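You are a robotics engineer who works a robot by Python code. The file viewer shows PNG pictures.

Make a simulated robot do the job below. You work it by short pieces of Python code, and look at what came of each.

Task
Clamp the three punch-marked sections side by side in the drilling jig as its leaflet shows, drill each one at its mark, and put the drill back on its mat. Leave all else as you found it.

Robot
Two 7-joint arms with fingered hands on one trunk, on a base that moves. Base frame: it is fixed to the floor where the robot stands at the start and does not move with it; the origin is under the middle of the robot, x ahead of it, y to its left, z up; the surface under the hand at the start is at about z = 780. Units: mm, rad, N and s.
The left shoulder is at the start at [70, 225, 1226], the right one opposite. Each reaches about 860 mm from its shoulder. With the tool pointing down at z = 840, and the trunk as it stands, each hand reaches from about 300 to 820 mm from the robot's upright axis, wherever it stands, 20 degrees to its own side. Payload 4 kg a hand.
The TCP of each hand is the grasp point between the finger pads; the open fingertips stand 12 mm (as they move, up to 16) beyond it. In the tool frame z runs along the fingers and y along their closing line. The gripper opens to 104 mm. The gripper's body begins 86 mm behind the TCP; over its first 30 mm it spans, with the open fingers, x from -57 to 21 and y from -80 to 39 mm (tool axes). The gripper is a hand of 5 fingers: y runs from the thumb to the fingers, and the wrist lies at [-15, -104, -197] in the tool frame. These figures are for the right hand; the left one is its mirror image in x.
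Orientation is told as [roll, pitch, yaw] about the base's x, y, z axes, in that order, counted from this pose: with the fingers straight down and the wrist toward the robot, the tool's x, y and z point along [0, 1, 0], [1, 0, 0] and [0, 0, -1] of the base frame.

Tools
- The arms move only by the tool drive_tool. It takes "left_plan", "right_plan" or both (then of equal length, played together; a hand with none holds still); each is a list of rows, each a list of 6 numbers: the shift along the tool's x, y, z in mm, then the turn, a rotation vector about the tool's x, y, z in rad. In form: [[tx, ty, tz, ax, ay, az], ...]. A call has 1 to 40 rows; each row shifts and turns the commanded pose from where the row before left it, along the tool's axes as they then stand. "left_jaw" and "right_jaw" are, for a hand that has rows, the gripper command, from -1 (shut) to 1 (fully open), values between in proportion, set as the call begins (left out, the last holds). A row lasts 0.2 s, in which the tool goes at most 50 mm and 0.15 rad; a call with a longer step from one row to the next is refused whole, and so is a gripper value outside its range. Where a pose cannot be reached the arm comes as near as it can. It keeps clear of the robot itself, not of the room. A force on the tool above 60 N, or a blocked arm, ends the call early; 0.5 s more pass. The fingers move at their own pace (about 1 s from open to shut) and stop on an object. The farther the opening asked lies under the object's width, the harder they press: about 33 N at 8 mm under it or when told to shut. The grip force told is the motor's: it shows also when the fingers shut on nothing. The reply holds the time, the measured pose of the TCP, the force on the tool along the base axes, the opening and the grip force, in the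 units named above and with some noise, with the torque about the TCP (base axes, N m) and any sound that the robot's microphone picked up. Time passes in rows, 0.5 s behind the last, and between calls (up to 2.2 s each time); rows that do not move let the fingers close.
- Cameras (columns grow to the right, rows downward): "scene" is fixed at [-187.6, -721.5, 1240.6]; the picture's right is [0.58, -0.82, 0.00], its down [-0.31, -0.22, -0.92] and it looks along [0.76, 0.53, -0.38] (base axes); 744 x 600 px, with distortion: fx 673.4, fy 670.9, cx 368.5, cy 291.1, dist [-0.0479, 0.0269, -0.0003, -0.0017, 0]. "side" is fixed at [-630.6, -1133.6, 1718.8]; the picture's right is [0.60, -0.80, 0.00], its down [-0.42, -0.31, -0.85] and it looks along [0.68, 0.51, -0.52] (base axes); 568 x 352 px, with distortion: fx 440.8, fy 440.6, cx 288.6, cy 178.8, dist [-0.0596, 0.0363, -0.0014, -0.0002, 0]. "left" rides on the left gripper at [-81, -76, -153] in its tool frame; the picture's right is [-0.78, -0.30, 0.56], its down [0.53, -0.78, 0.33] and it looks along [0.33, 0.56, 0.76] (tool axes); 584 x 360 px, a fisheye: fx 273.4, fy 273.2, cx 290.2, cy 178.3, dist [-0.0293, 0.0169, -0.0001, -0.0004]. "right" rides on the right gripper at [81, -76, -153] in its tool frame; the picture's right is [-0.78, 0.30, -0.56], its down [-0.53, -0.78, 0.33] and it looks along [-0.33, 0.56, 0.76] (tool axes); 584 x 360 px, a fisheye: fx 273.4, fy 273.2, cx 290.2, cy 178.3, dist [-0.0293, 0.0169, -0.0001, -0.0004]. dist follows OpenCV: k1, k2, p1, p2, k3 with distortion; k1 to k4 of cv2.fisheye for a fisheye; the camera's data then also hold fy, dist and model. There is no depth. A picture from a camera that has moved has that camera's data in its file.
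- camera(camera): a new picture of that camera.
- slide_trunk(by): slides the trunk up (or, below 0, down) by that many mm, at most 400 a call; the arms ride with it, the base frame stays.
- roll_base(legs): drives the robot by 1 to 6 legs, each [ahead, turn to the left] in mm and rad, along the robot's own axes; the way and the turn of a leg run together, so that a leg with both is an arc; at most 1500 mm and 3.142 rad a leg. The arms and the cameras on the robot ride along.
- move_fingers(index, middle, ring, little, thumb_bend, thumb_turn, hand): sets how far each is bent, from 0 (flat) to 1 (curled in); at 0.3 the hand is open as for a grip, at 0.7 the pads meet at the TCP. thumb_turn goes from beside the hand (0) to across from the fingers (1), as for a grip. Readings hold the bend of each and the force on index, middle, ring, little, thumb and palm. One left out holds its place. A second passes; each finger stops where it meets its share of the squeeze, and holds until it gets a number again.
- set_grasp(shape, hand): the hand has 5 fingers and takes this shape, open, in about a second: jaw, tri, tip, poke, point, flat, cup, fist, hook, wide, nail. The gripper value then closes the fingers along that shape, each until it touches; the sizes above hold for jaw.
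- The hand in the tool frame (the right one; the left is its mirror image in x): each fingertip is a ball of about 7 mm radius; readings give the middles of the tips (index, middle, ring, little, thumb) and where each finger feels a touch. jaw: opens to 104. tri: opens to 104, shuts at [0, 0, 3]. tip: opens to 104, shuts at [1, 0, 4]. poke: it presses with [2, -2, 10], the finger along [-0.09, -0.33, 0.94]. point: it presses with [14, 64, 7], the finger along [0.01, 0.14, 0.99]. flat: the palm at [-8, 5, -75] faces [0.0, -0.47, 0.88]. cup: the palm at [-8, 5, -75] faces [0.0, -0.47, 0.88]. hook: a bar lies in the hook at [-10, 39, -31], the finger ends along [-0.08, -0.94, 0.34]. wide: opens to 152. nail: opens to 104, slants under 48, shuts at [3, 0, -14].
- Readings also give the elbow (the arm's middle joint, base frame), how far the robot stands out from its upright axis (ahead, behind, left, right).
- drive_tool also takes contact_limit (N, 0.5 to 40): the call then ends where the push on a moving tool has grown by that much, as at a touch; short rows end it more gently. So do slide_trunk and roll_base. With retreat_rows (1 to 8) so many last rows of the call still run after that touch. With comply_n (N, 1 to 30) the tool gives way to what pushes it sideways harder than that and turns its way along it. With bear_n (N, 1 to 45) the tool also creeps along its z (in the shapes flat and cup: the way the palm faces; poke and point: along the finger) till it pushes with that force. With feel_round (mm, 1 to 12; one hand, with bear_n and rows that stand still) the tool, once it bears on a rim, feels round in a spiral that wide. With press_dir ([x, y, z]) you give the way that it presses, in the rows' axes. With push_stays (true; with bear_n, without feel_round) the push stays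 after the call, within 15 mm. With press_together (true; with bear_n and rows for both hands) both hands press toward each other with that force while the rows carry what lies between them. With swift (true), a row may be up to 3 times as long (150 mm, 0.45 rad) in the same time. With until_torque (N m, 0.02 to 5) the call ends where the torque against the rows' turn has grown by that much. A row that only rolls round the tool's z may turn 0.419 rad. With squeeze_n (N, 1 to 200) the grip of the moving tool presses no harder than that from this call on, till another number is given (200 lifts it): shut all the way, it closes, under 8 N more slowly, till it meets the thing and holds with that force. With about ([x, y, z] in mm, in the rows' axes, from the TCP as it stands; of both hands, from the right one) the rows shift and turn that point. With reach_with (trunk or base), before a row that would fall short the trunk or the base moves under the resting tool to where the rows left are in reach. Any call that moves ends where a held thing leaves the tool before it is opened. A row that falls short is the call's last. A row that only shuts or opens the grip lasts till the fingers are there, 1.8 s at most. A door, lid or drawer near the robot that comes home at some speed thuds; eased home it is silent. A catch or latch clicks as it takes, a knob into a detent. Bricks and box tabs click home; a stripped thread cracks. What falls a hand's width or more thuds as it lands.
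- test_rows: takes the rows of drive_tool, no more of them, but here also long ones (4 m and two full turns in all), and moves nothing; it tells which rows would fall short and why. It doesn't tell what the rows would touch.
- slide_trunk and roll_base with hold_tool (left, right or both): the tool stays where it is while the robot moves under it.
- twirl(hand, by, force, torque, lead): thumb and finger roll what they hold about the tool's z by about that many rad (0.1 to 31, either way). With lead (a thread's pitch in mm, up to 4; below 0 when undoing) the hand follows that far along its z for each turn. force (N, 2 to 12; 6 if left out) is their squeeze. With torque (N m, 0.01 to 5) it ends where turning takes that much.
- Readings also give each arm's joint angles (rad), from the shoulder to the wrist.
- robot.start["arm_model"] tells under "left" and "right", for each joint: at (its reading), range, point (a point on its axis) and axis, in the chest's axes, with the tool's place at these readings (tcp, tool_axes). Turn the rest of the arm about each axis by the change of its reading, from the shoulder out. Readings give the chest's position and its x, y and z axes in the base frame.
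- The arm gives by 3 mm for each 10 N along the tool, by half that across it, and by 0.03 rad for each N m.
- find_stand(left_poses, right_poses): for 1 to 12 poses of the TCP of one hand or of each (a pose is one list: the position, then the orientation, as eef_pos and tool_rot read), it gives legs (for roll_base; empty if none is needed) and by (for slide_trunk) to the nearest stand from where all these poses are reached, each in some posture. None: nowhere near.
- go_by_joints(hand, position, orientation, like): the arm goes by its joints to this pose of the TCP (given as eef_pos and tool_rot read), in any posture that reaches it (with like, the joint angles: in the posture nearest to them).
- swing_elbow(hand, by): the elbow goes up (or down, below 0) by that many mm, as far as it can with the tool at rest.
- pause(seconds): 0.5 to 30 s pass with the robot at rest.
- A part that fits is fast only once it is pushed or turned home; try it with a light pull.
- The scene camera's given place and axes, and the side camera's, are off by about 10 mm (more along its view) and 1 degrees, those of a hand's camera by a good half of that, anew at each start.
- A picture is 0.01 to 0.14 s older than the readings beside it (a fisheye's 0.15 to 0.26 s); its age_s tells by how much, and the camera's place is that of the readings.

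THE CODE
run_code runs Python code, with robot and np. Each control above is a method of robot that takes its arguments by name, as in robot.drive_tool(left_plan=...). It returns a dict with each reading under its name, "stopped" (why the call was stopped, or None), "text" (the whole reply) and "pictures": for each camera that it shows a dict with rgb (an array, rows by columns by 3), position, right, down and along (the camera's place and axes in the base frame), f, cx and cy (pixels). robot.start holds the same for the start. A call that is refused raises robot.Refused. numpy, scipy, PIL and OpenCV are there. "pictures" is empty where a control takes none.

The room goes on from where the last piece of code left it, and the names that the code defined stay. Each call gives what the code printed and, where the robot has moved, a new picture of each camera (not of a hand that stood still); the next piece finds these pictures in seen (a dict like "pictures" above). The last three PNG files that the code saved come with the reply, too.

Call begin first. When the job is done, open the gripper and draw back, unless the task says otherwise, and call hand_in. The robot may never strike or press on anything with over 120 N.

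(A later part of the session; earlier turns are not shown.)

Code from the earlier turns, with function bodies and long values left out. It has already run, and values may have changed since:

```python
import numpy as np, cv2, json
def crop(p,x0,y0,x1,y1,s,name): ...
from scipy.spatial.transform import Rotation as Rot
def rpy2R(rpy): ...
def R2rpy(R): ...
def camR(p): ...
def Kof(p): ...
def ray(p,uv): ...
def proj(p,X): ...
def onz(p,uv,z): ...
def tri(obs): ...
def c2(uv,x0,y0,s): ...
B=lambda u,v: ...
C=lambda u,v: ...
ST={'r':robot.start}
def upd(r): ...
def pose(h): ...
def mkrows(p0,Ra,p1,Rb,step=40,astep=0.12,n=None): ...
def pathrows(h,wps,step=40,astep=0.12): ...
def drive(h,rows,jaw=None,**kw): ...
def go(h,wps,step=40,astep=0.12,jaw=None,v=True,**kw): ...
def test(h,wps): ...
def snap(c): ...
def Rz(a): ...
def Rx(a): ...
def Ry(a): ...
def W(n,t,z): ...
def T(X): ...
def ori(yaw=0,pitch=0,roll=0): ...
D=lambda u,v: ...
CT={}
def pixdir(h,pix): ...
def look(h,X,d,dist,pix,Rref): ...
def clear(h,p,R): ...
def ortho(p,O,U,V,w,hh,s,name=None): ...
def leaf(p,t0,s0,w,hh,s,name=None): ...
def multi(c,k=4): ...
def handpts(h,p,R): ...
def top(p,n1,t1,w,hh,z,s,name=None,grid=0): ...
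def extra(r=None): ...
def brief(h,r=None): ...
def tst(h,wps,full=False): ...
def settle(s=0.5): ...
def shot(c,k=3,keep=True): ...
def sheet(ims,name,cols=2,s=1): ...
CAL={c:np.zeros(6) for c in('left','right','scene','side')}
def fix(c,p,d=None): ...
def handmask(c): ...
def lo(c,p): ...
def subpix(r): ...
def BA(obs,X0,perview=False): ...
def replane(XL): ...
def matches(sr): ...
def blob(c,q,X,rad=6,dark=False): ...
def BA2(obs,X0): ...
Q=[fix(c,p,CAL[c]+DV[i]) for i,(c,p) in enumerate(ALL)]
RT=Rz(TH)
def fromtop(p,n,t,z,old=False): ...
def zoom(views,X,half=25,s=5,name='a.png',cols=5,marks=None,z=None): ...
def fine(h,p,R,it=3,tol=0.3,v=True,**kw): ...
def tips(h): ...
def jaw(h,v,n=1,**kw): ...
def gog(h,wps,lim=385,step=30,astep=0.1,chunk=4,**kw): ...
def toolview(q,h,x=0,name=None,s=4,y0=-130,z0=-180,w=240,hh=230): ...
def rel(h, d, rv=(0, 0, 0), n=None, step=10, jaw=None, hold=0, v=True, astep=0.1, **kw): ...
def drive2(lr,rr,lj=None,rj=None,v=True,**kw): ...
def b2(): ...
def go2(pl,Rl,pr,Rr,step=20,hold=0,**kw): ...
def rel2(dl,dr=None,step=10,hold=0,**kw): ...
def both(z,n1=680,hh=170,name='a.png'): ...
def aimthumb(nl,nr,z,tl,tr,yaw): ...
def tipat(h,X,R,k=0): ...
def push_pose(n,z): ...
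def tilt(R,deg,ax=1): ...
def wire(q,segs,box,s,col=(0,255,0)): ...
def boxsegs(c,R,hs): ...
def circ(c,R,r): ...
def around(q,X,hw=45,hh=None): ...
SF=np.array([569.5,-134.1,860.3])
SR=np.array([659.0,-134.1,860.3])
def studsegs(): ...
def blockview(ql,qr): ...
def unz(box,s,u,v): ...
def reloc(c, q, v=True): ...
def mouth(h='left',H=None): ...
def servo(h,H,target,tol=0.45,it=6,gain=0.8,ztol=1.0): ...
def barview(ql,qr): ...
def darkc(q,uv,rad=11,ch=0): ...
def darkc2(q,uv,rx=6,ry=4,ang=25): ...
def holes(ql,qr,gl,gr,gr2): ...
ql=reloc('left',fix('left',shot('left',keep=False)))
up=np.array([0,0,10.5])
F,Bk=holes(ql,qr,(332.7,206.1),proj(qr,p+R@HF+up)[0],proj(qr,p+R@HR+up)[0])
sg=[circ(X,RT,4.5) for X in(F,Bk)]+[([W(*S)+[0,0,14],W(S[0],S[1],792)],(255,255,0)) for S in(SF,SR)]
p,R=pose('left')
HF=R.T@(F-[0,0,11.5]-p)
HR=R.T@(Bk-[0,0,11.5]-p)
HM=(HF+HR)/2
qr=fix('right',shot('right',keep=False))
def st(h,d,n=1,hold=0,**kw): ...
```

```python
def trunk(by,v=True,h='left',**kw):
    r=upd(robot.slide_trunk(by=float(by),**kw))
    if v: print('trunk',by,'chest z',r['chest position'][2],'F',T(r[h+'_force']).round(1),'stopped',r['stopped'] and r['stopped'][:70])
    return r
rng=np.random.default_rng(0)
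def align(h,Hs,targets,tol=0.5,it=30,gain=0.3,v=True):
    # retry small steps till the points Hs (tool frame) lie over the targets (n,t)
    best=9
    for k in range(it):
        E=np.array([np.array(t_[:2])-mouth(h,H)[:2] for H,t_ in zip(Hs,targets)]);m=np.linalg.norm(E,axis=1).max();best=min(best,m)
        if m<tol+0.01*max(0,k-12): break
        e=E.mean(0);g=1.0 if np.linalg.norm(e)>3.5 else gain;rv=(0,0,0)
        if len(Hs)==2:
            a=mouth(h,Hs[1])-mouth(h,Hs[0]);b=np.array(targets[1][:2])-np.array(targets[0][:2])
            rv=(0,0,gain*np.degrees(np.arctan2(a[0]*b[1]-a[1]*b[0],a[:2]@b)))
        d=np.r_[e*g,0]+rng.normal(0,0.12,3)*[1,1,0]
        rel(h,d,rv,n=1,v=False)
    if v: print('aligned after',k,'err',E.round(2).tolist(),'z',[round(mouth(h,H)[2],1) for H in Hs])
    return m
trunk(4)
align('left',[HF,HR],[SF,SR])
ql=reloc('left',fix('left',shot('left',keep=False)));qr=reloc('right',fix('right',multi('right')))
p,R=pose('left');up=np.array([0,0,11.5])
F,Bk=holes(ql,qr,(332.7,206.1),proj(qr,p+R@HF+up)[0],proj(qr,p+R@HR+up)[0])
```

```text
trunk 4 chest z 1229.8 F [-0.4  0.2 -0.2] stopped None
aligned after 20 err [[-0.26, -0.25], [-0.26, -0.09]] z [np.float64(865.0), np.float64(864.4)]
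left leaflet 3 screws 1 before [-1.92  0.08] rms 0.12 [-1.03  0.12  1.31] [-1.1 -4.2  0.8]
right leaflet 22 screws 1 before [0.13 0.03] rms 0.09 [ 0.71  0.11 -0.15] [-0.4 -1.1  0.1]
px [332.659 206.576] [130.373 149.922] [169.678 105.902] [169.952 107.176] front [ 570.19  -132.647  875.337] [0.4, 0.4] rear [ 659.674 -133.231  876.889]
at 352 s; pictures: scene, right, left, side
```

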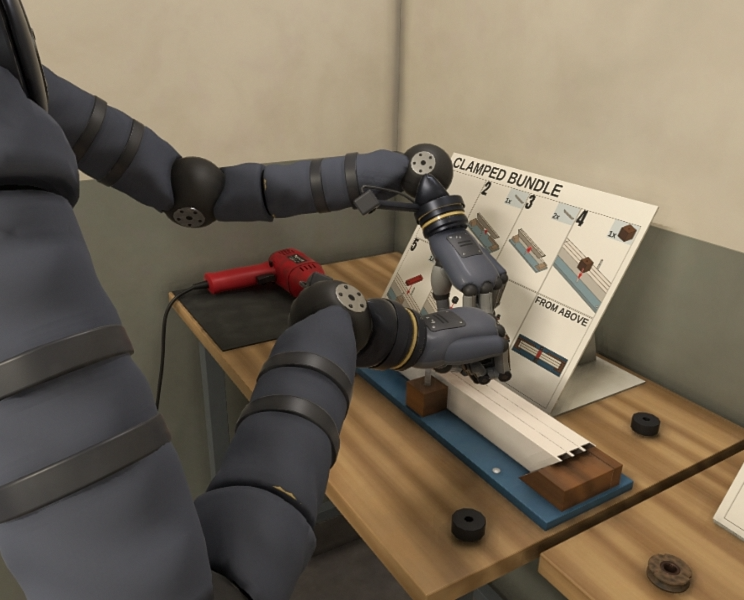

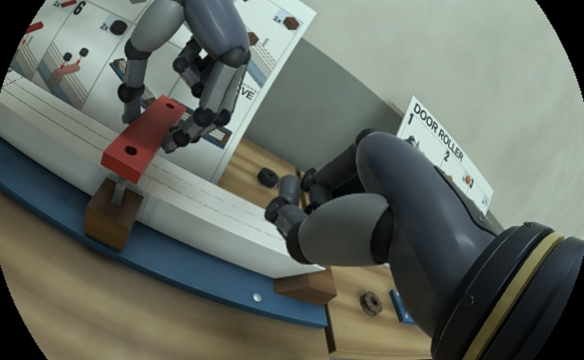

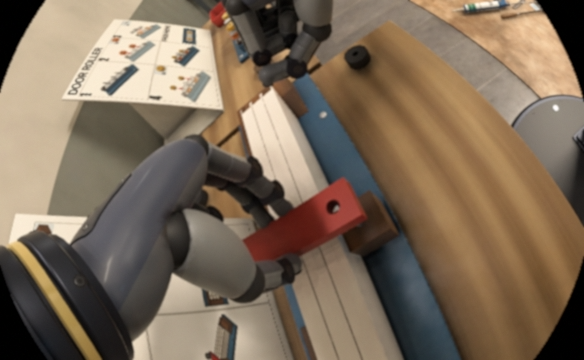

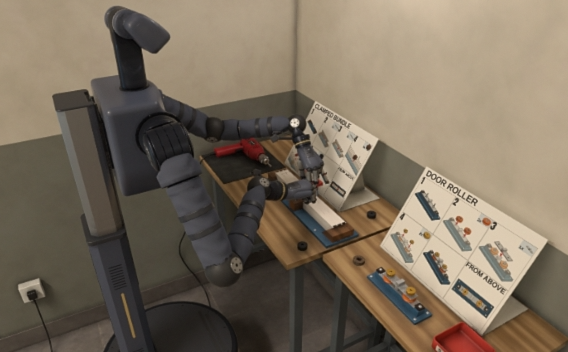

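```python
trunk(-12,contact_limit=3);print(mouth('left',HF),mouth('left',HR));brief('left')
qr=fix('right',shot('right',keep=False));crop(qr,50,40,260,240,4,'a.png')
```

```text
trunk -12 chest z 1218.7 F [ 0.2 -1.1 -0.9] stopped None
[ 568.571 -134.614  853.657] [ 658.07  -134.769  853.126]
left t 353.5 ntz [ 612.3 -136.9  866.4] rpy [  0.2  -1.4 -89.7] F [ 0.2 -1.1 -0.9] Tq [ 0.01 -0.02  0.02] gap 23.7 gf 12.3 ff [5.4, 6.2, 0.0, 0.1, 11.4, 0.0] elb [ 367.  142. 1022.] stopped: None
   >> left_touch: [[-9.1, 11.8, 3.5], [8.4, 12.3, 3.7], -, -, [-0.3, -18.5, 3.2]]
at 354 s; pictures: scene, right, left, side, a.png
```

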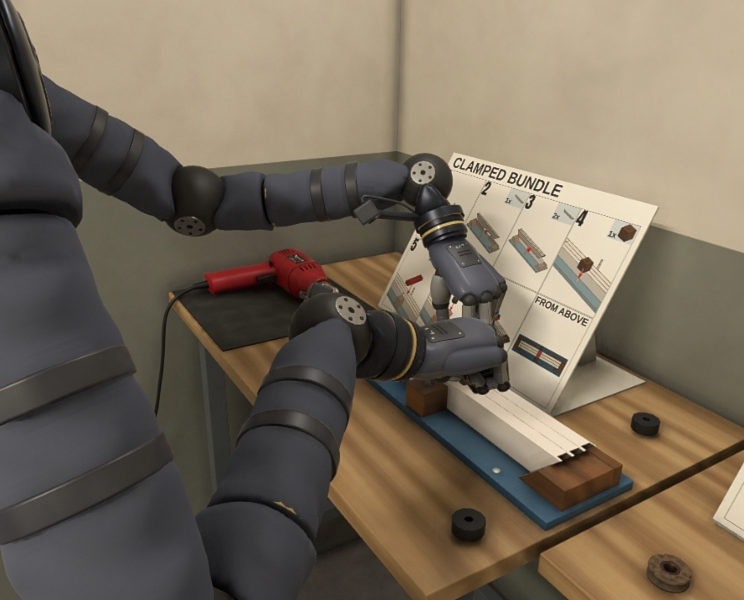

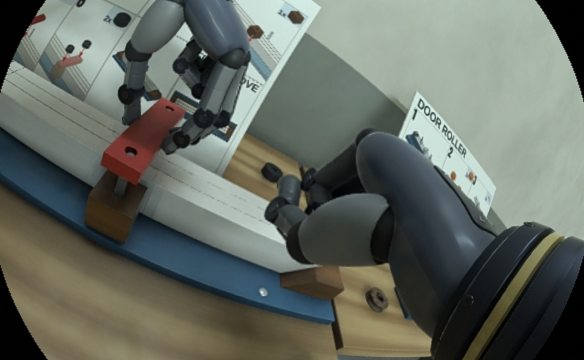

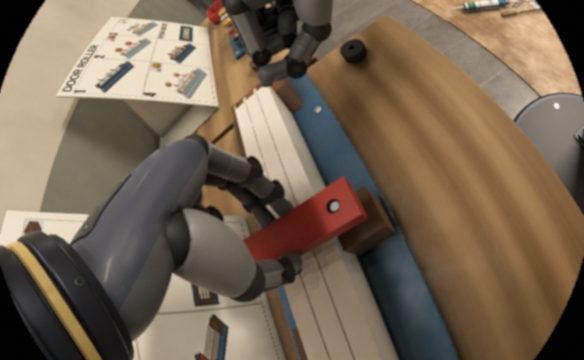

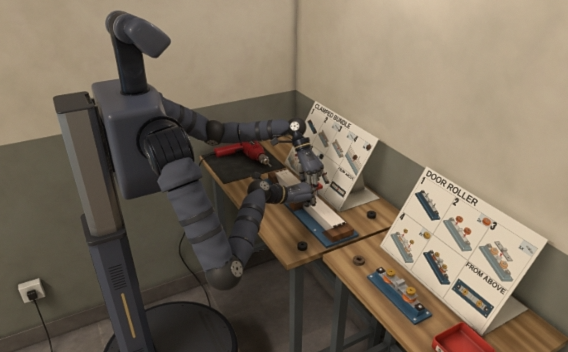

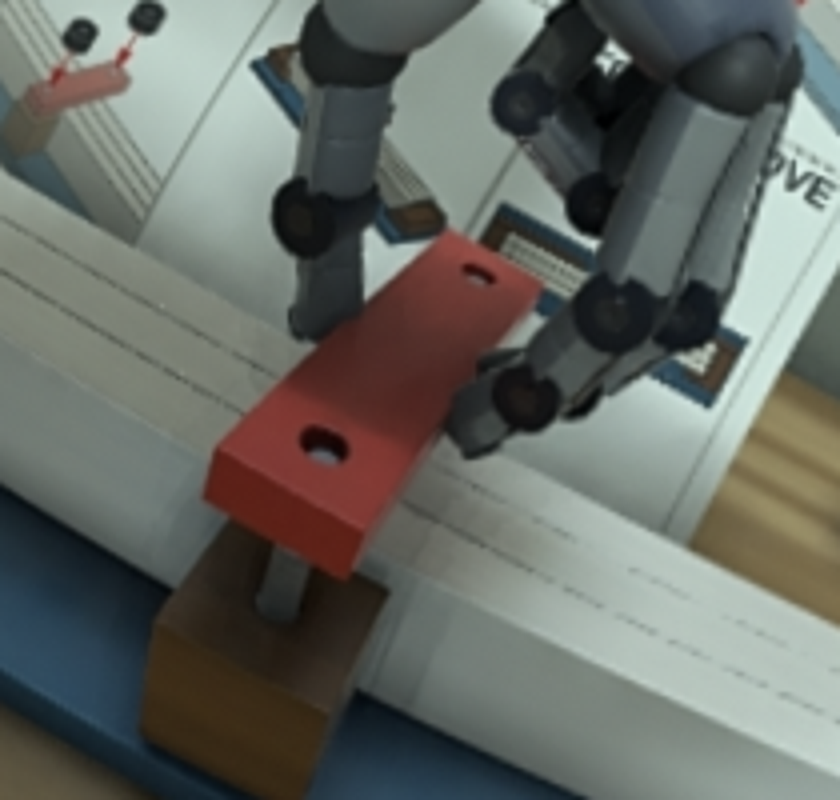

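```python
rel('right',(-5,-5,30),step=15,v=False)
trunk(-26,contact_limit=4);print(mouth('left',HF),mouth('left',HR));brief('left')
qr=fix('right',shot('right',keep=False));crop(qr,30,60,260,280,4,'a.png')
```

```text
trunk -26 chest z 1199.7 F [-1.3  0.   0.1] stopped the force on the tool changed by as much as was asked; the commanded p
[ 569.368 -135.067  832.493] [ 658.863 -135.496  831.692]
left t 357.0 ntz [ 613.1 -137.5  845.1] rpy [  0.1  -1.3 -89.9] F [-1.3  0.   0.1] Tq [-0.    0.01 -0.06] gap 23.3 gf 11.7 ff [5.2, 6.3, 0.0, 0.0, 11.2, 0.1] elb [ 372.  144. 1004.] stopped: the force on the tool changed by as much as was asked; the commanded pose is now the measured one
   >> left_touch: [[-8.0, 12.1, 3.6], [7.6, 12.6, 3.9], -, -, [0.3, -18.3, 3.2]]
at 357 s; pictures: scene, right, left, side, a.png
```

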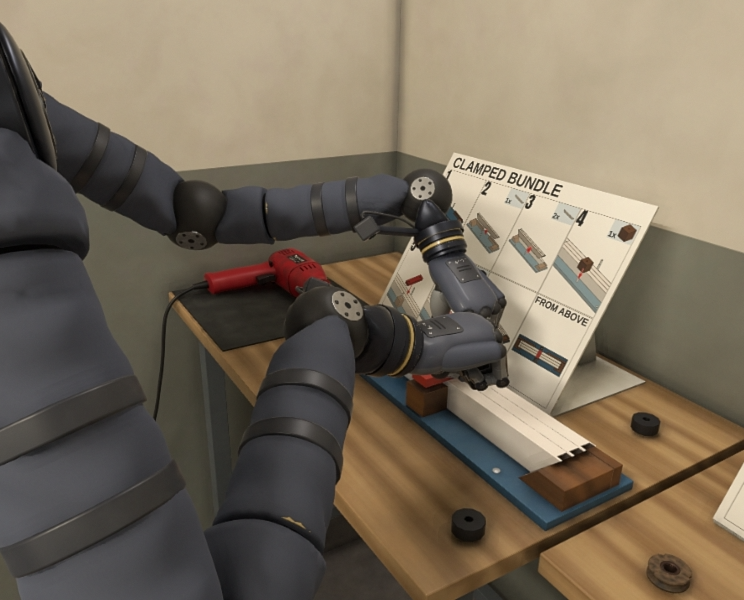

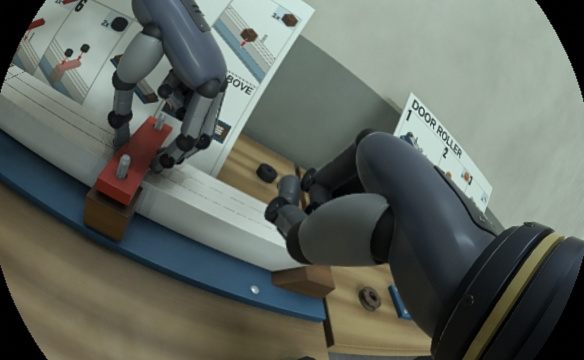

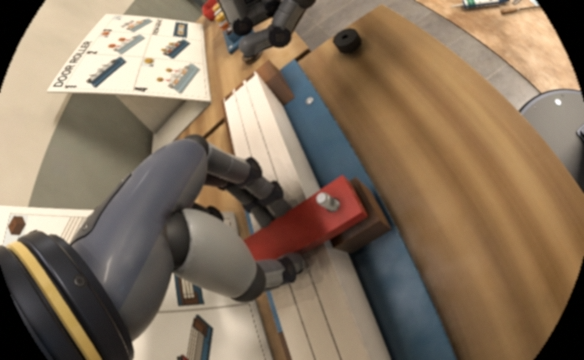

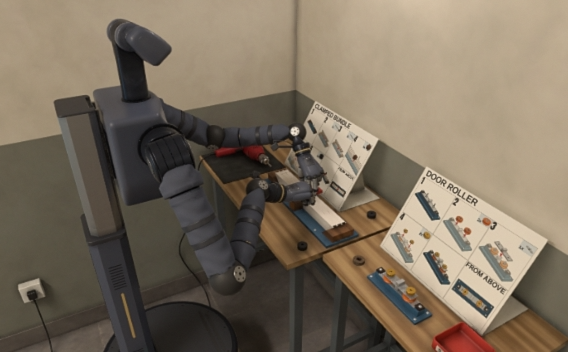

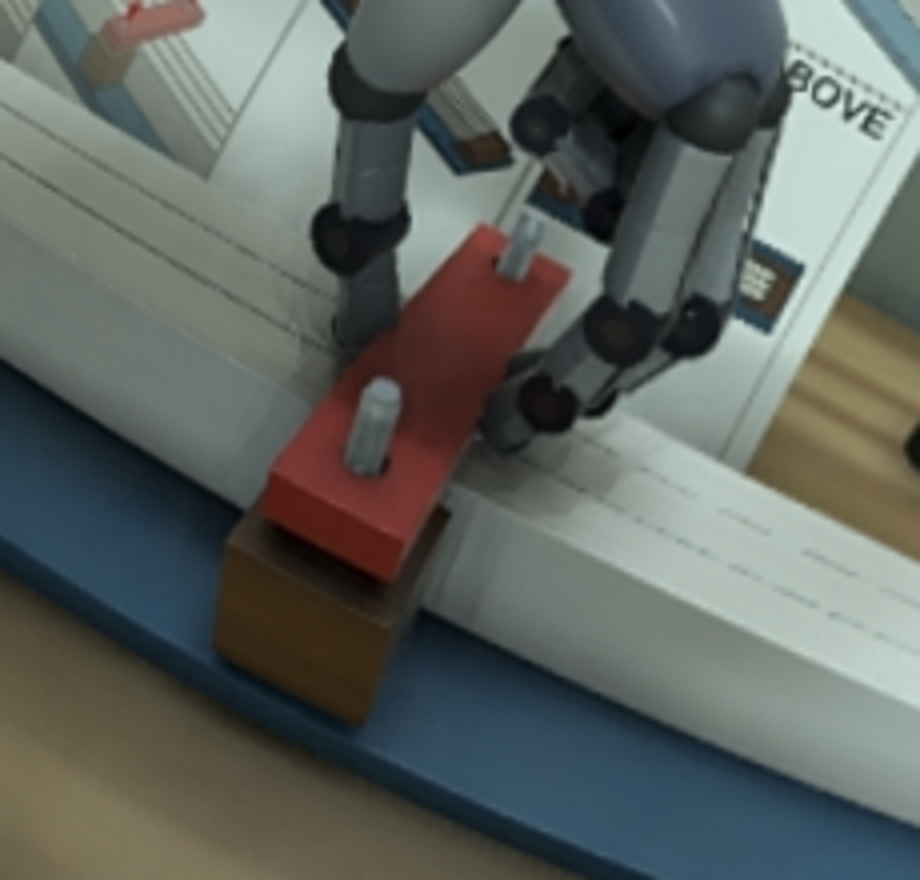

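```python
jaw('left',-0.2,3);trunk(26);rel('left',(0,0,50),step=15,v=False)
gog('left',[(W(580,-60,930),ori(-55)),(W(570,60,930),ori(-10))])
go('right',[(W(520,-330,930),ori(0,-10,0)),(W(520,-410,890),ori(0,0,0))],step=25)
qa=reloc('right',fix('right',shot('right',keep=False)))
go('right',[(W(600,-400,930),ori(-10,0,0)),(W(730,-400,890),ori(-20,0,0))],step=25)
qb=reloc('right',fix('right',shot('right',keep=False)))
sheet([top(q,520,-290,90,90,796,6,None,10) for q in(qa,Q[14],Q[6])]+[top(q,810,-260,90,90,796,6,None,10) for q in(qb,qa,Q[9])],'a.png',3)
```

```text
trunk 26 chest z 1222.8 F [0.2 0.7 0.1] stopped None
left t 366.1 ntz [566.8  58.8 930.6] rpy [ -0.1  -0.1 -10. ] F [-0.2  0.5 -0.1] Tq [ 0.01 -0.02 -0.01] gap 41.9 gf 0.0 ff [0.0, 0.0, 0.0, 0.1, 0.0, 0.0] elb [266. 276. 972.] stopped: None
right t 368.1 ntz [ 518.  -411.2  888.1] rpy [0.2 0.3 0.4] F [ 0.1  0.6 -0.3] Tq [ 0.    0.   -0.01] gap 0.0 gf 0.0 ff [0.0, 0.1, 0.1, 0.1, 0.0, 0.0] elb [ 155. -600. 1068.] stopped: None
right leaflet 0 screws 1 before [ 0.16 -0.03] rms 0.0 [ 0.07 -0.02  0.04] [0.  0.3 0.1]
right t 371.1 ntz [ 732.6 -401.6  889.8] rpy [ -0.4  -0.1 -20. ] F [-0.   0.5 -0.5] Tq [-0.03 -0.03  0.  ] gap 0.0 gf 0.1 ff [0.0, 0.1, 0.1, 0.1, 0.0, 0.0] elb [ 335. -459. 1043.] stopped: None
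right leaflet 2 screws 0 before [0.93 0.04] rms 0.05 [0.21 0.04 0.39] [ 0.   1.4 -0. ]
at 372 s; pictures: scene, right, left, side, a.png
```

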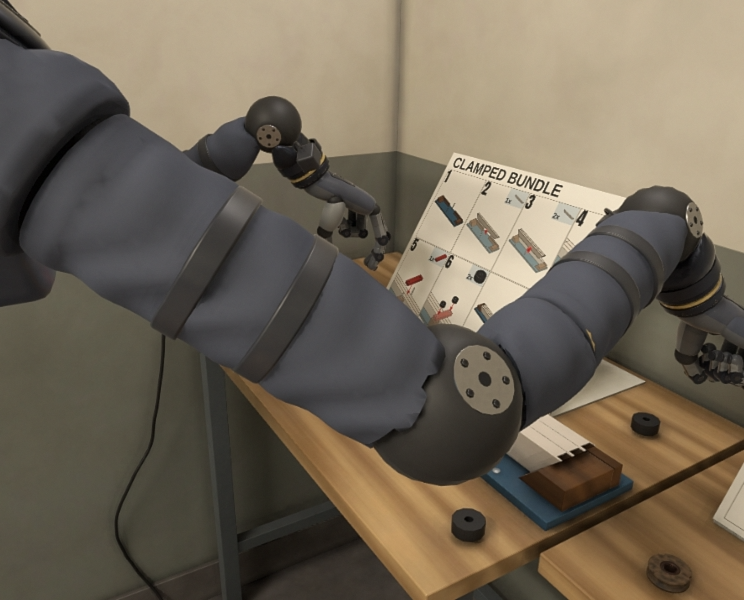

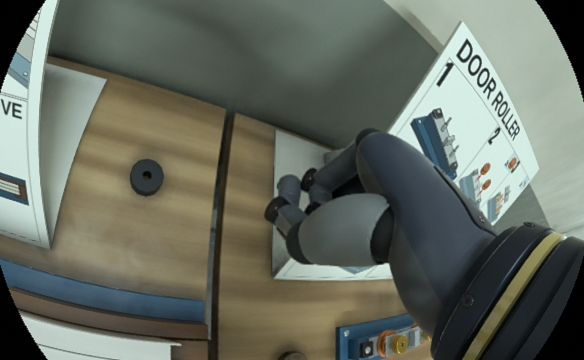

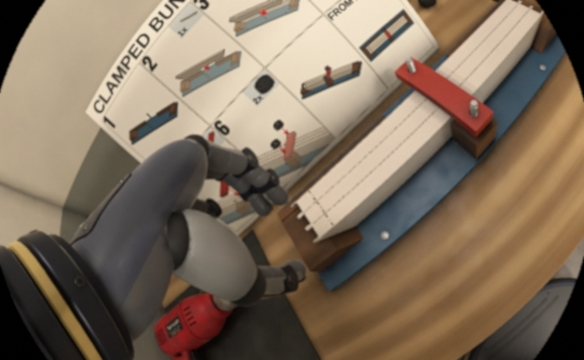

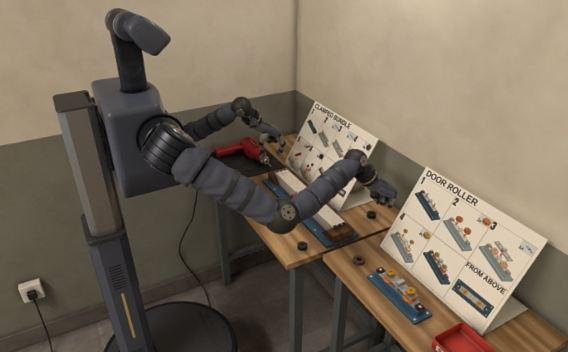

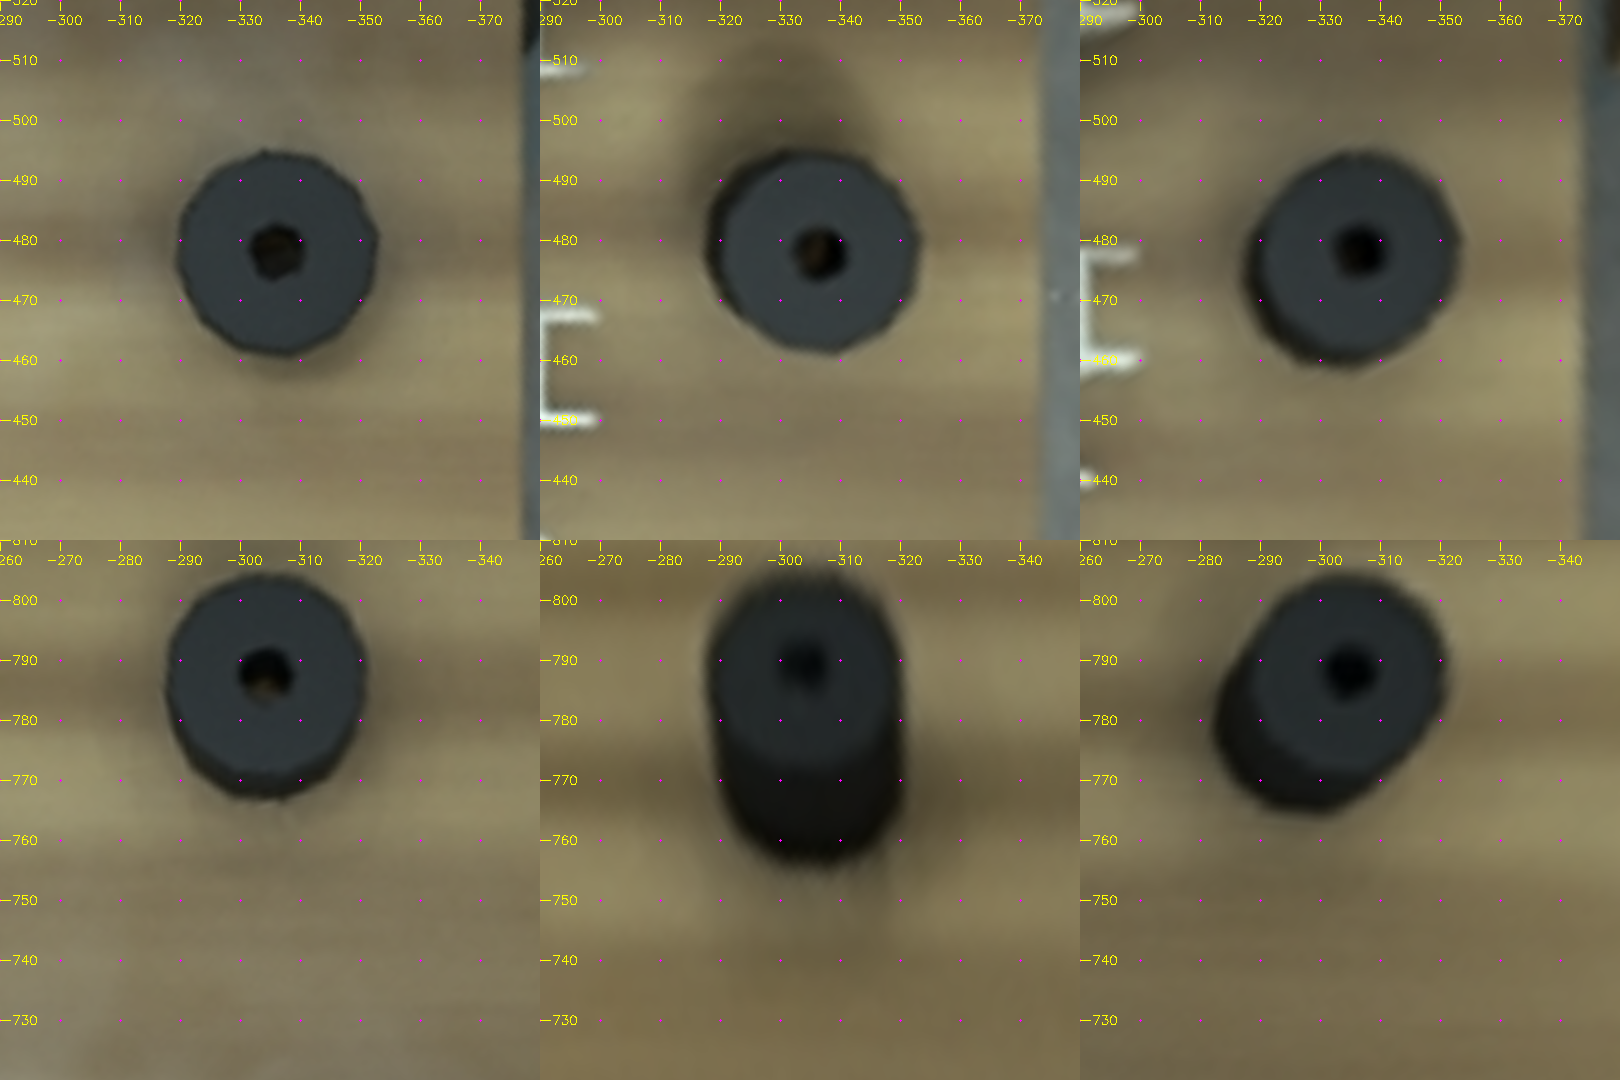

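```python
go('right',[(W(760,-330,880),ori(0))],step=20)
upd(robot.set_grasp(shape='tri',hand='right'));jaw('right',-0.1,2)
N2=np.array([787.8,-304.4,796])
tst('right',[(W(788,-304.4,830),ori(0)),(W(788,-304.4,790),ori(0))])
go('right',[(W(787.8,-304.4,825),ori(0))],step=15)
print(ST['r']['right_fingertips'])
```

```text
right t 372.8 ntz [ 760.1 -329.6  879.8] rpy [ 0.6  0.2 -0.4] F [-0.2 -0.3 -0.1] Tq [0.01 0.02 0.  ] gap 0.0 gf 0.0 ff [0.0, 0.0, 0.1, 0.0, 0.0, 0.1] elb [ 360. -429. 1050.] stopped: None
   test: every row is in reach
right t 377.1 ntz [ 789.  -302.8  826.7] rpy [ 0.2 -0.1 -0. ] F [ 0.  -0.3 -0.2] Tq [0.   0.02 0.03] gap 46.4 gf 0.0 ff [0.0, 0.1, 0.1, 0.0, 0.0, 0.0] elb [ 379. -377. 1055.] stopped: None
[[7.8, 30.4, 3.7], [-8.8, 30.5, 4.3], [-24.9, -8.0, -55.1], [-36.8, -8.6, -62.3], [-0.2, -31.5, 3.2]]
at 377 s; pictures: scene, right, side
```

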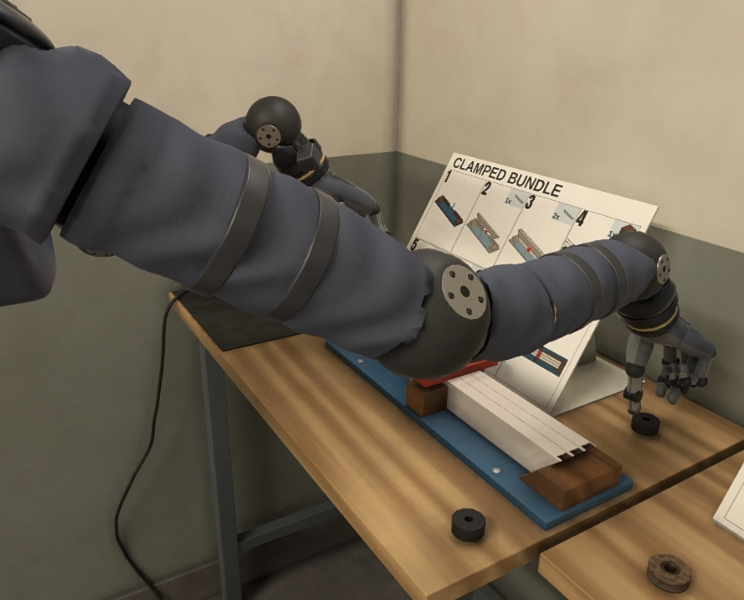

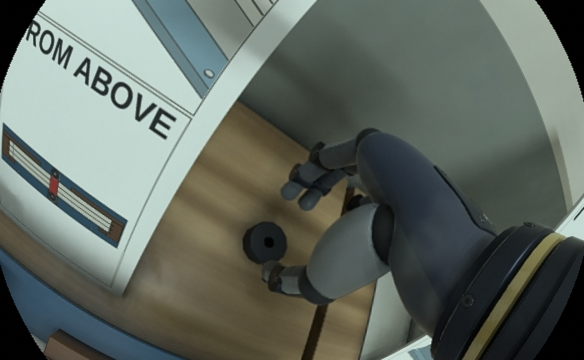

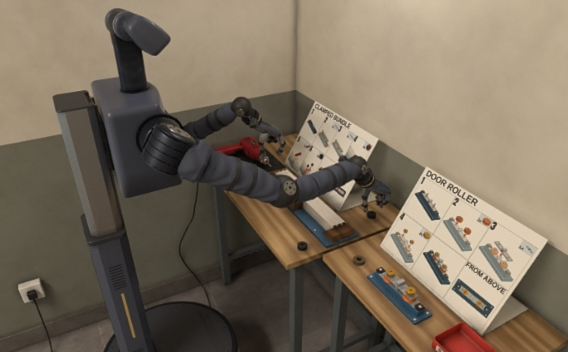

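```python
go('right',[(W(787.8,-304.4,803),ori(0))],step=6,contact_limit=3)
align('right',[np.zeros(3)],[N2+[0.3,0,0]],tol=0.9,it=8)
trunk(793.5-pose('right')[0][2],h='right',contact_limit=3)
r=drive('right',[[0]*6]*4,-1,squeeze_n=12);brief('right');print(r['right_fingertips'])
GN=pose('right')
rel('right',(0,0,20),step=5,hold=1);print(ST['r']['right_fingertips'])
q=fix('right',shot('right',keep=False));crop(q,200,150,380,310,5,'a.png')
```

```text
right t 378.5 ntz [ 788.1 -302.8  800.7] rpy [-0.1  0.2 -0. ] F [-0.4 -1.5 -0.2] Tq [ 0.02 -0.   -0.03] gap 46.4 gf 0.0 ff [0.0, 0.0, 0.0, 0.0, 0.1, 0.1] elb [ 382. -366. 1055.] stopped: None
aligned after 5 err [[0.15, -0.28]] z [np.float64(803.2)]
trunk -9.700000000000045 chest z 1215.7 F [-0.3  0.7 -0.6] stopped None
right t 383.4 ntz [ 788.5 -304.8  791.9] rpy [-0.2  0.1  0. ] F [ 0.3 -0.4  0.2] Tq [ 0.03  0.03 -0.01] gap 26.4 gf 9.9 ff [4.7, 4.1, 0.1, 0.1, 8.5, 0.0] elb [ 383. -365. 1049.] stopped: None
   >> left_mean force: [-0.08, -0.01, -0.15]
   >> right_mean force: [-0.06, -0.07, -0.07]
   >> right_touch: [[5.9, 15.8, 5.1], [-6.3, 15.1, 4.2], -, -, [0.2, -16.2, 3.0]]
[[9.4, 20.2, 4.1], [-9.4, 19.6, 4.2], [-24.7, -6.8, -63.1], [-36.3, -7.8, -68.9], [0.4, -22.1, 3.2]]
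right t 384.6 ntz [ 789.4 -306.2  811.2] rpy [-0.2  0.2 -0. ] F [-0.4 -0.3 -0.1] Tq [ 0.04 -0.01 -0.01] gap 24.8 gf 11.7 ff [6.0, 5.8, 0.0, 0.1, 10.7, 0.0] elb [ 381. -375. 1050.] stopped: None
   >> right_touch: [[7.3, 15.8, 4.2], [-5.9, 15.2, 3.9], -, -, [-0.2, -16.4, 2.2]]
[[9.4, 20.2, 4.1], [-8.1, 19.0, 3.6], [-24.8, -4.1, -66.0], [-36.9, -4.7, -69.9], [0.4, -22.1, 3.2]]
at 385 s; pictures: scene, right, left, side, a.png
```

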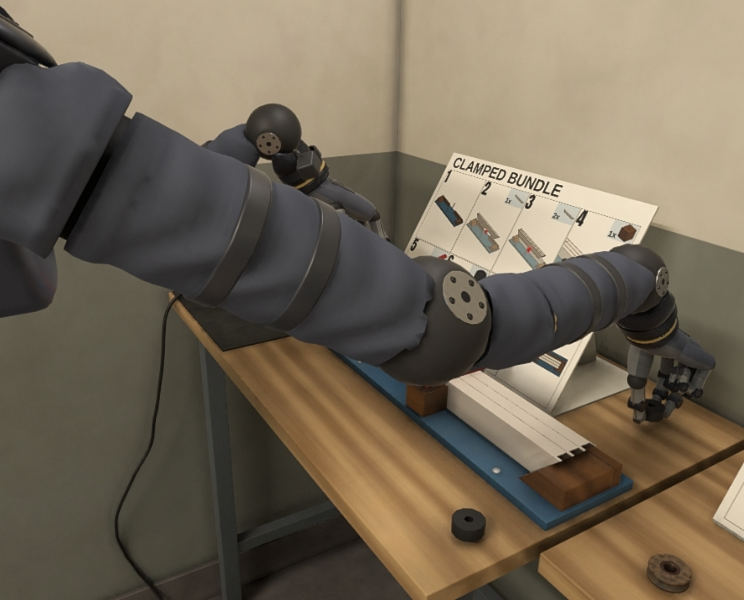

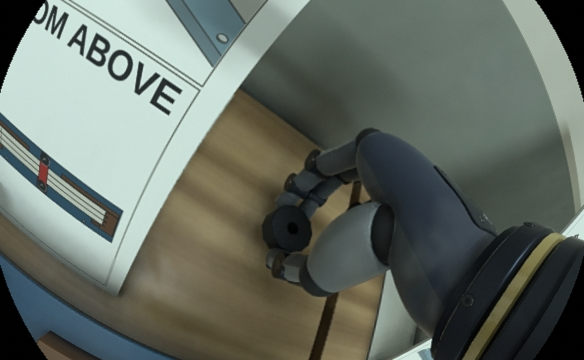

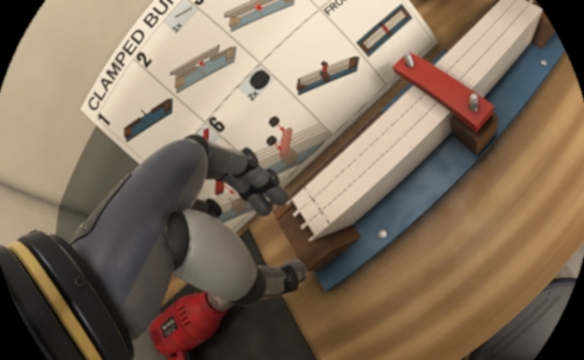

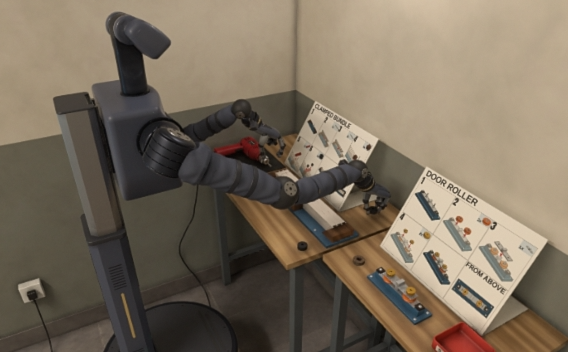

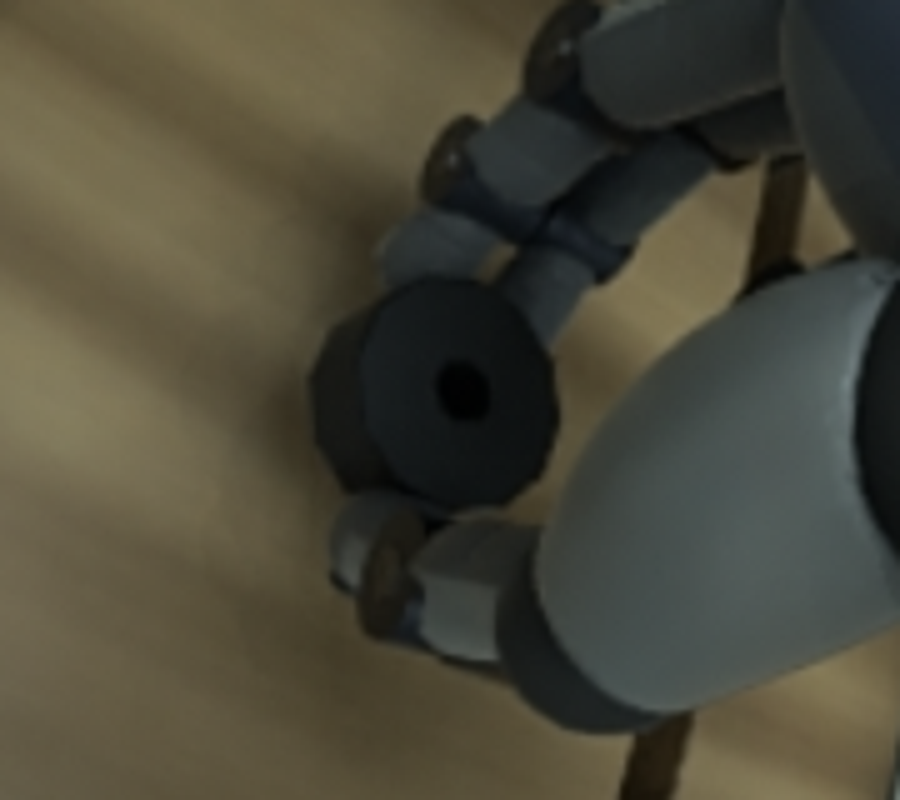

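```python
go('right',[(W(740,-305,890),ori(0)),(W(659,-260,900),ori(0)),(W(659,-134,895),ori(0))],step=20)
upd(robot.set_grasp(shape='fist',hand='left'))
for d,pix,ref in[((0.55,-0.7,-0.45),(450,130),ori(0)),((0.5,-0.75,-0.42),(490,190),ori(0)),((0.7,-0.6,-0.4),(450,130),ori(0))]:
    pp,RR=look('left',W(659,-134,868),W(*d),220,pix,ref);clear('left',pp,RR);print('   cam',T(pp+RR@CT['left'][0]),'wrist',T(pp+RR@[15,-104,-197]))
```

```text
right t 389.1 ntz [ 655.1 -134.2  896.3] rpy [-0.3 -0.1 -0. ] F [ 1.   0.3 -0.8] Tq [0.01 0.03 0.  ] gap 27.5 gf 12.0 ff [5.8, 5.0, 0.1, 0.1, 11.0, 0.0] elb [ 347. -363. 1001.] stopped: None
   >> right_touch: [[7.1, 15.4, 3.0], [-6.9, 15.3, 2.9], -, -, [-0.2, -16.8, 3.0]]
tcp [666.51    2.524 830.012] rpy [-30.372 -19.69   -4.6  ] leaflet gap 5.307990235765423 zmin 794.6284090999562 tmax 192.1592400578114
   cam [537.696  20.386 967.248] wrist [523.398 126.949 947.856]
tcp [690.516  12.455 837.769] rpy [-41.552 -23.842   8.752] leaflet gap -7.575142916294965 zmin 789.7749660791383 tmax 198.58083861799773
   cam [548.384  31.923 960.917] wrist [519.985 129.769 921.474]
tcp [652.795   4.322 836.907] rpy [-27.08  -27.42    1.756] leaflet gap 31.605074273564952 zmin 799.0076415953989 tmax 163.57527202272087
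   cam [505.764  -2.655 955.563] wrist [479.772 102.103 938.651]
at 391 s; pictures: scene, right, left, side
```

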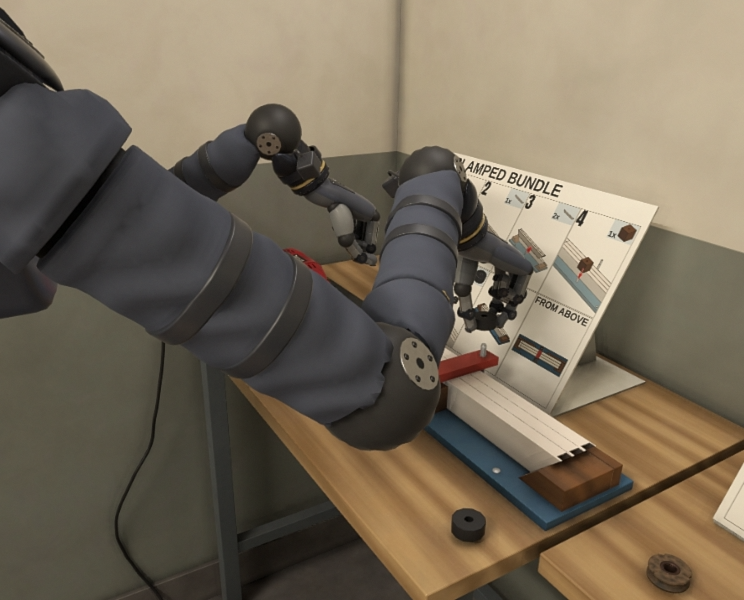

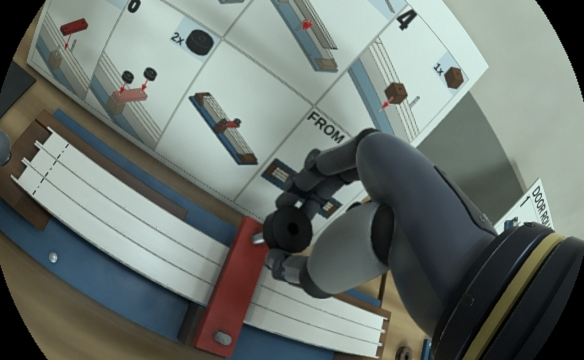

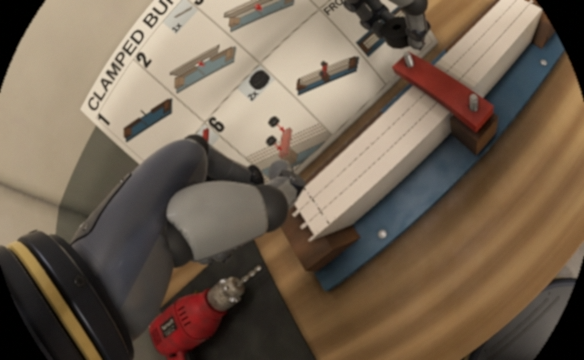

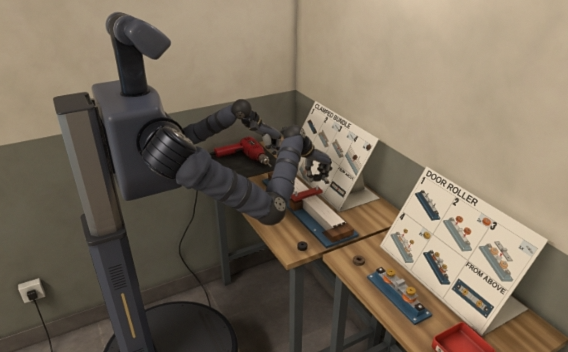

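```python
pp,RR=W(630,25,895),ori(0,-22,-28);clear('left',pp,RR)
gog('left',[(pp,RR)],step=20,astep=0.08)
go('right',[(W(659,-134,878),ori(0))],step=6,contact_limit=3)
HN=GN[1].T@(W(N2[0],N2[1],780)-GN[0])
def nutview(H,zup=16,name='a.png',s=8):
    global ql,qr
    ql=reloc('left',fix('left',shot('left',keep=False)));qr=reloc('right',fix('right',multi('right')))
    p,R=pose('right');c=p+R@H;print('nut bottom (kin)',T(c))
    sg=[circ(c,RT,16.5),circ(c+[0,0,16],RT,16.5),circ(c+[0,0,16],RT,4.5)]+studsegs()
    bs=[around(q,c,50) for q in(ql,qr)]
    qq=[dict(q,rgb=(255*(q['rgb']/255.)**0.6).astype(np.uint8)) for q in(ql,qr)]
    sheet([wire(q,sg,b,s) for q,b in zip(qq,bs)],name,2);return bs
bl,br=nutview(HN)
```

```text
tcp [630.  25. 895.] rpy [-28. -22.  -0.] leaflet gap 75.83244877803251 zmin 860.0976998874892 tmax 191.58897376572125
left t 393.3 ntz [629.6  24.8 894. ] rpy [-28.  -21.9   0.1] F [-0.4  0.6 -0.6] Tq [ 0.02 -0.05 -0.01] gap 0.1 gf 0.1 ff [0.0, 0.0, 0.1, 0.0, 0.0, 0.0] elb [200. 253. 921.] stopped: None
   >> right_touch: [[7.1, 15.5, 3.4], [-7.3, 14.6, 4.2], -, -, [-1.7, -16.1, 3.2]]
right t 394.4 ntz [ 661.1 -133.3  877.7] rpy [ 0.1 -0.1 -0.1] F [-0.1 -0.8  0. ] Tq [-0.04  0.01 -0.02] gap 26.2 gf 12.1 ff [6.0, 4.9, 0.0, 0.1, 10.7, 0.1] elb [ 345. -363.  992.] stopped: None
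   >> right_touch: [[6.9, 14.4, 4.4], [-7.3, 15.5, 4.3], -, -, [-0.6, -16.1, 3.7]]
left leaflet 49 screws 0 before [0.68 0.86] rms 0.15 [ 0.74  1.01 -0.03] [-0.5  0.2  0.6]
right leaflet 29 screws 1 before [-1.05 -0.03] rms 0.13 [-0.76  0.38 -0.71] [ 1.  -0.2 -2. ]
nut bottom (kin) [ 660.401 -132.577  865.899]
at 395 s; pictures: scene, right, left, side, a.png
```

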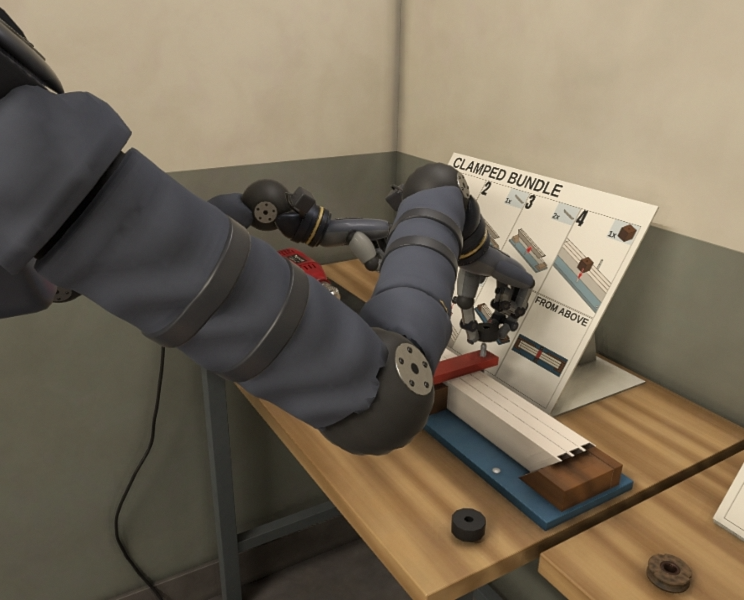

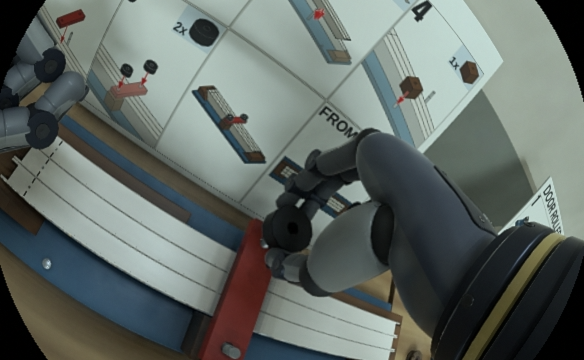

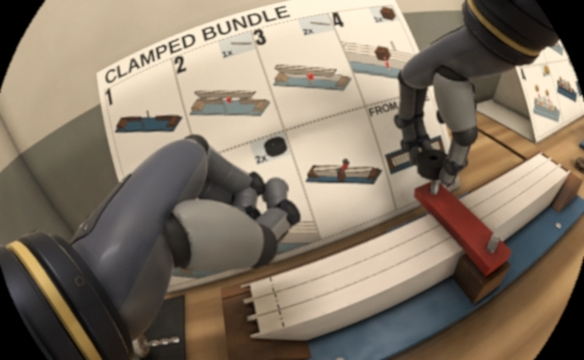

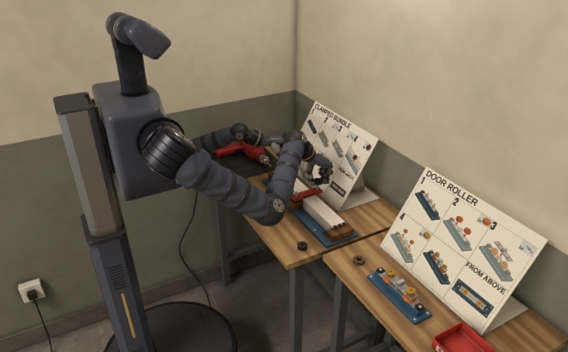

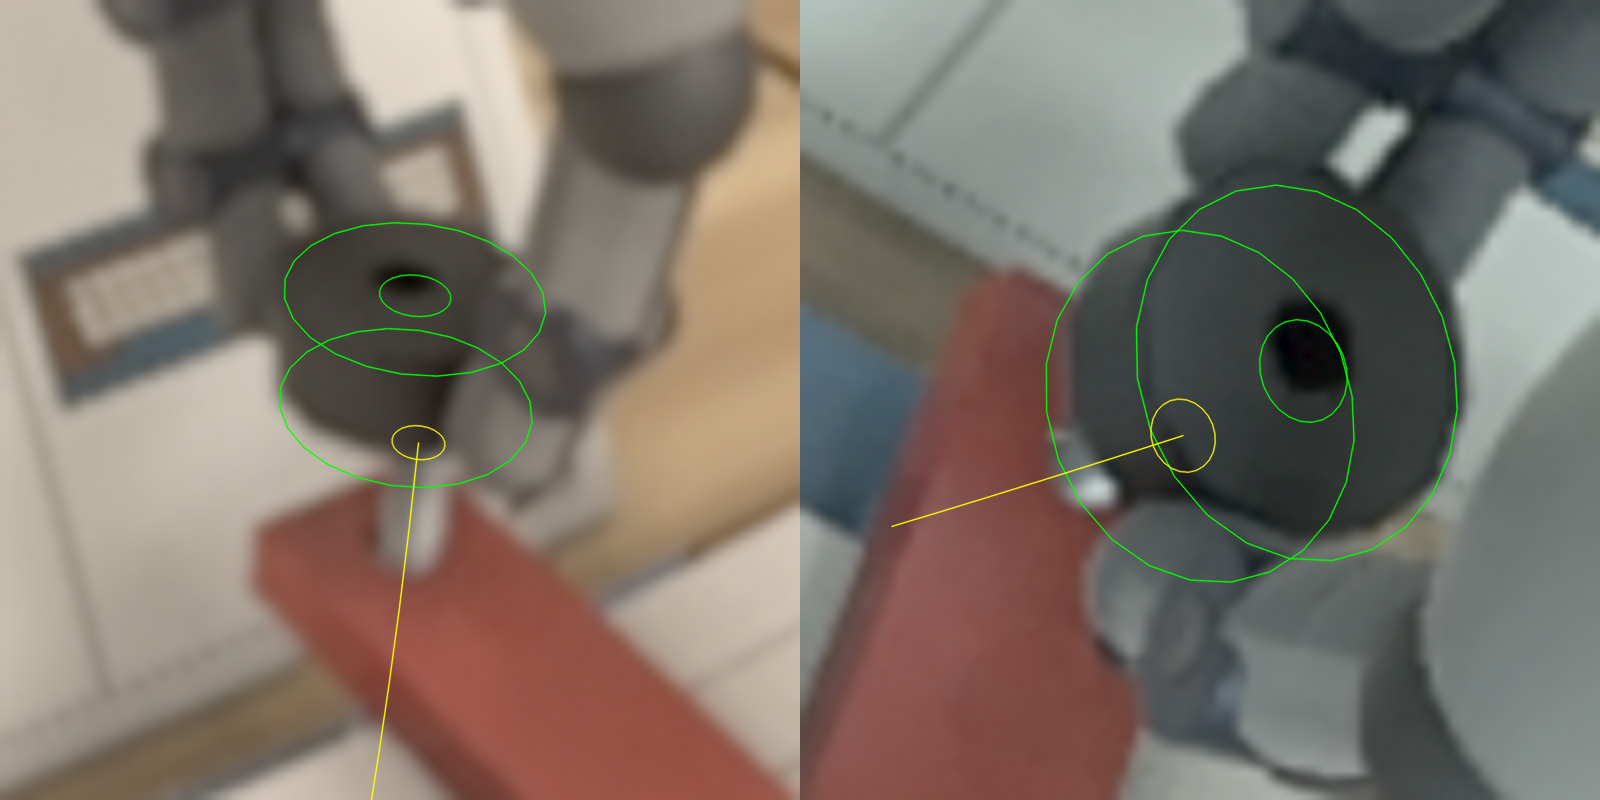

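```python
def darkc3(q,uv,rad=7):
    uv=np.array(uv,float)
    for _ in range(3):
        x,y=int(round(uv[0])),int(round(uv[1]));g=q['rgb'][y-rad:y+rad+1,x-rad:x+rad+1].astype(float).mean(2)
        yy,xx=np.mgrid[-rad:rad+1,-rad:rad+1];rr=np.hypot(xx,yy)
        bg=np.median(g[(rr>rad-1.5)&(rr<=rad)]);lo_=np.percentile(g[rr<rad],5);w=np.clip(((bg+lo_)/2+0.15*(bg-lo_)-g)/(0.3*(bg-lo_)),0,1)*(rr<=rad)
        uv=np.array([x+(w*xx).sum()/w.sum(),y+(w*yy).sum()/w.sum()])
    return uv
a=darkc3(ql,unz(bl,8,408,280),6);b=darkc3(qr,unz(br,8,510,347),9);print(a,unz(bl,8,408,280),b,unz(br,8,510,347))
X,e=tri([(ql,a),(qr,b)]);print(T(X),e)
def truepose(h,q):
    # the tool's pose that goes with a corrected picture
    d=CAL[h];M=camR(q)@Rot.from_rotvec(d[3:]).as_matrix().T;c=q['position']-M@d[:3]
    R=M@CT[h][1].T;return c-R@CT[h][0],R
print('true',T(truepose('right',qr)[0]),'read',T(pose('right')[0]))
p,R=pose('right');HN=R.T@(X-[0,0,14.5]-p);print(HN)
```

```text
[432.846 157.46 ] (433.5625, 157.5625) [292.468 227.837] (292.3125, 227.9375)
[ 661.888 -131.635  883.641] [0.0, 0.0]
true [ 662.146 -132.573  877.843] read [ 661.008 -133.     877.8  ]
[1.35  0.85  8.664]
at 395 s; pictures: none, as the robot has not moved
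```

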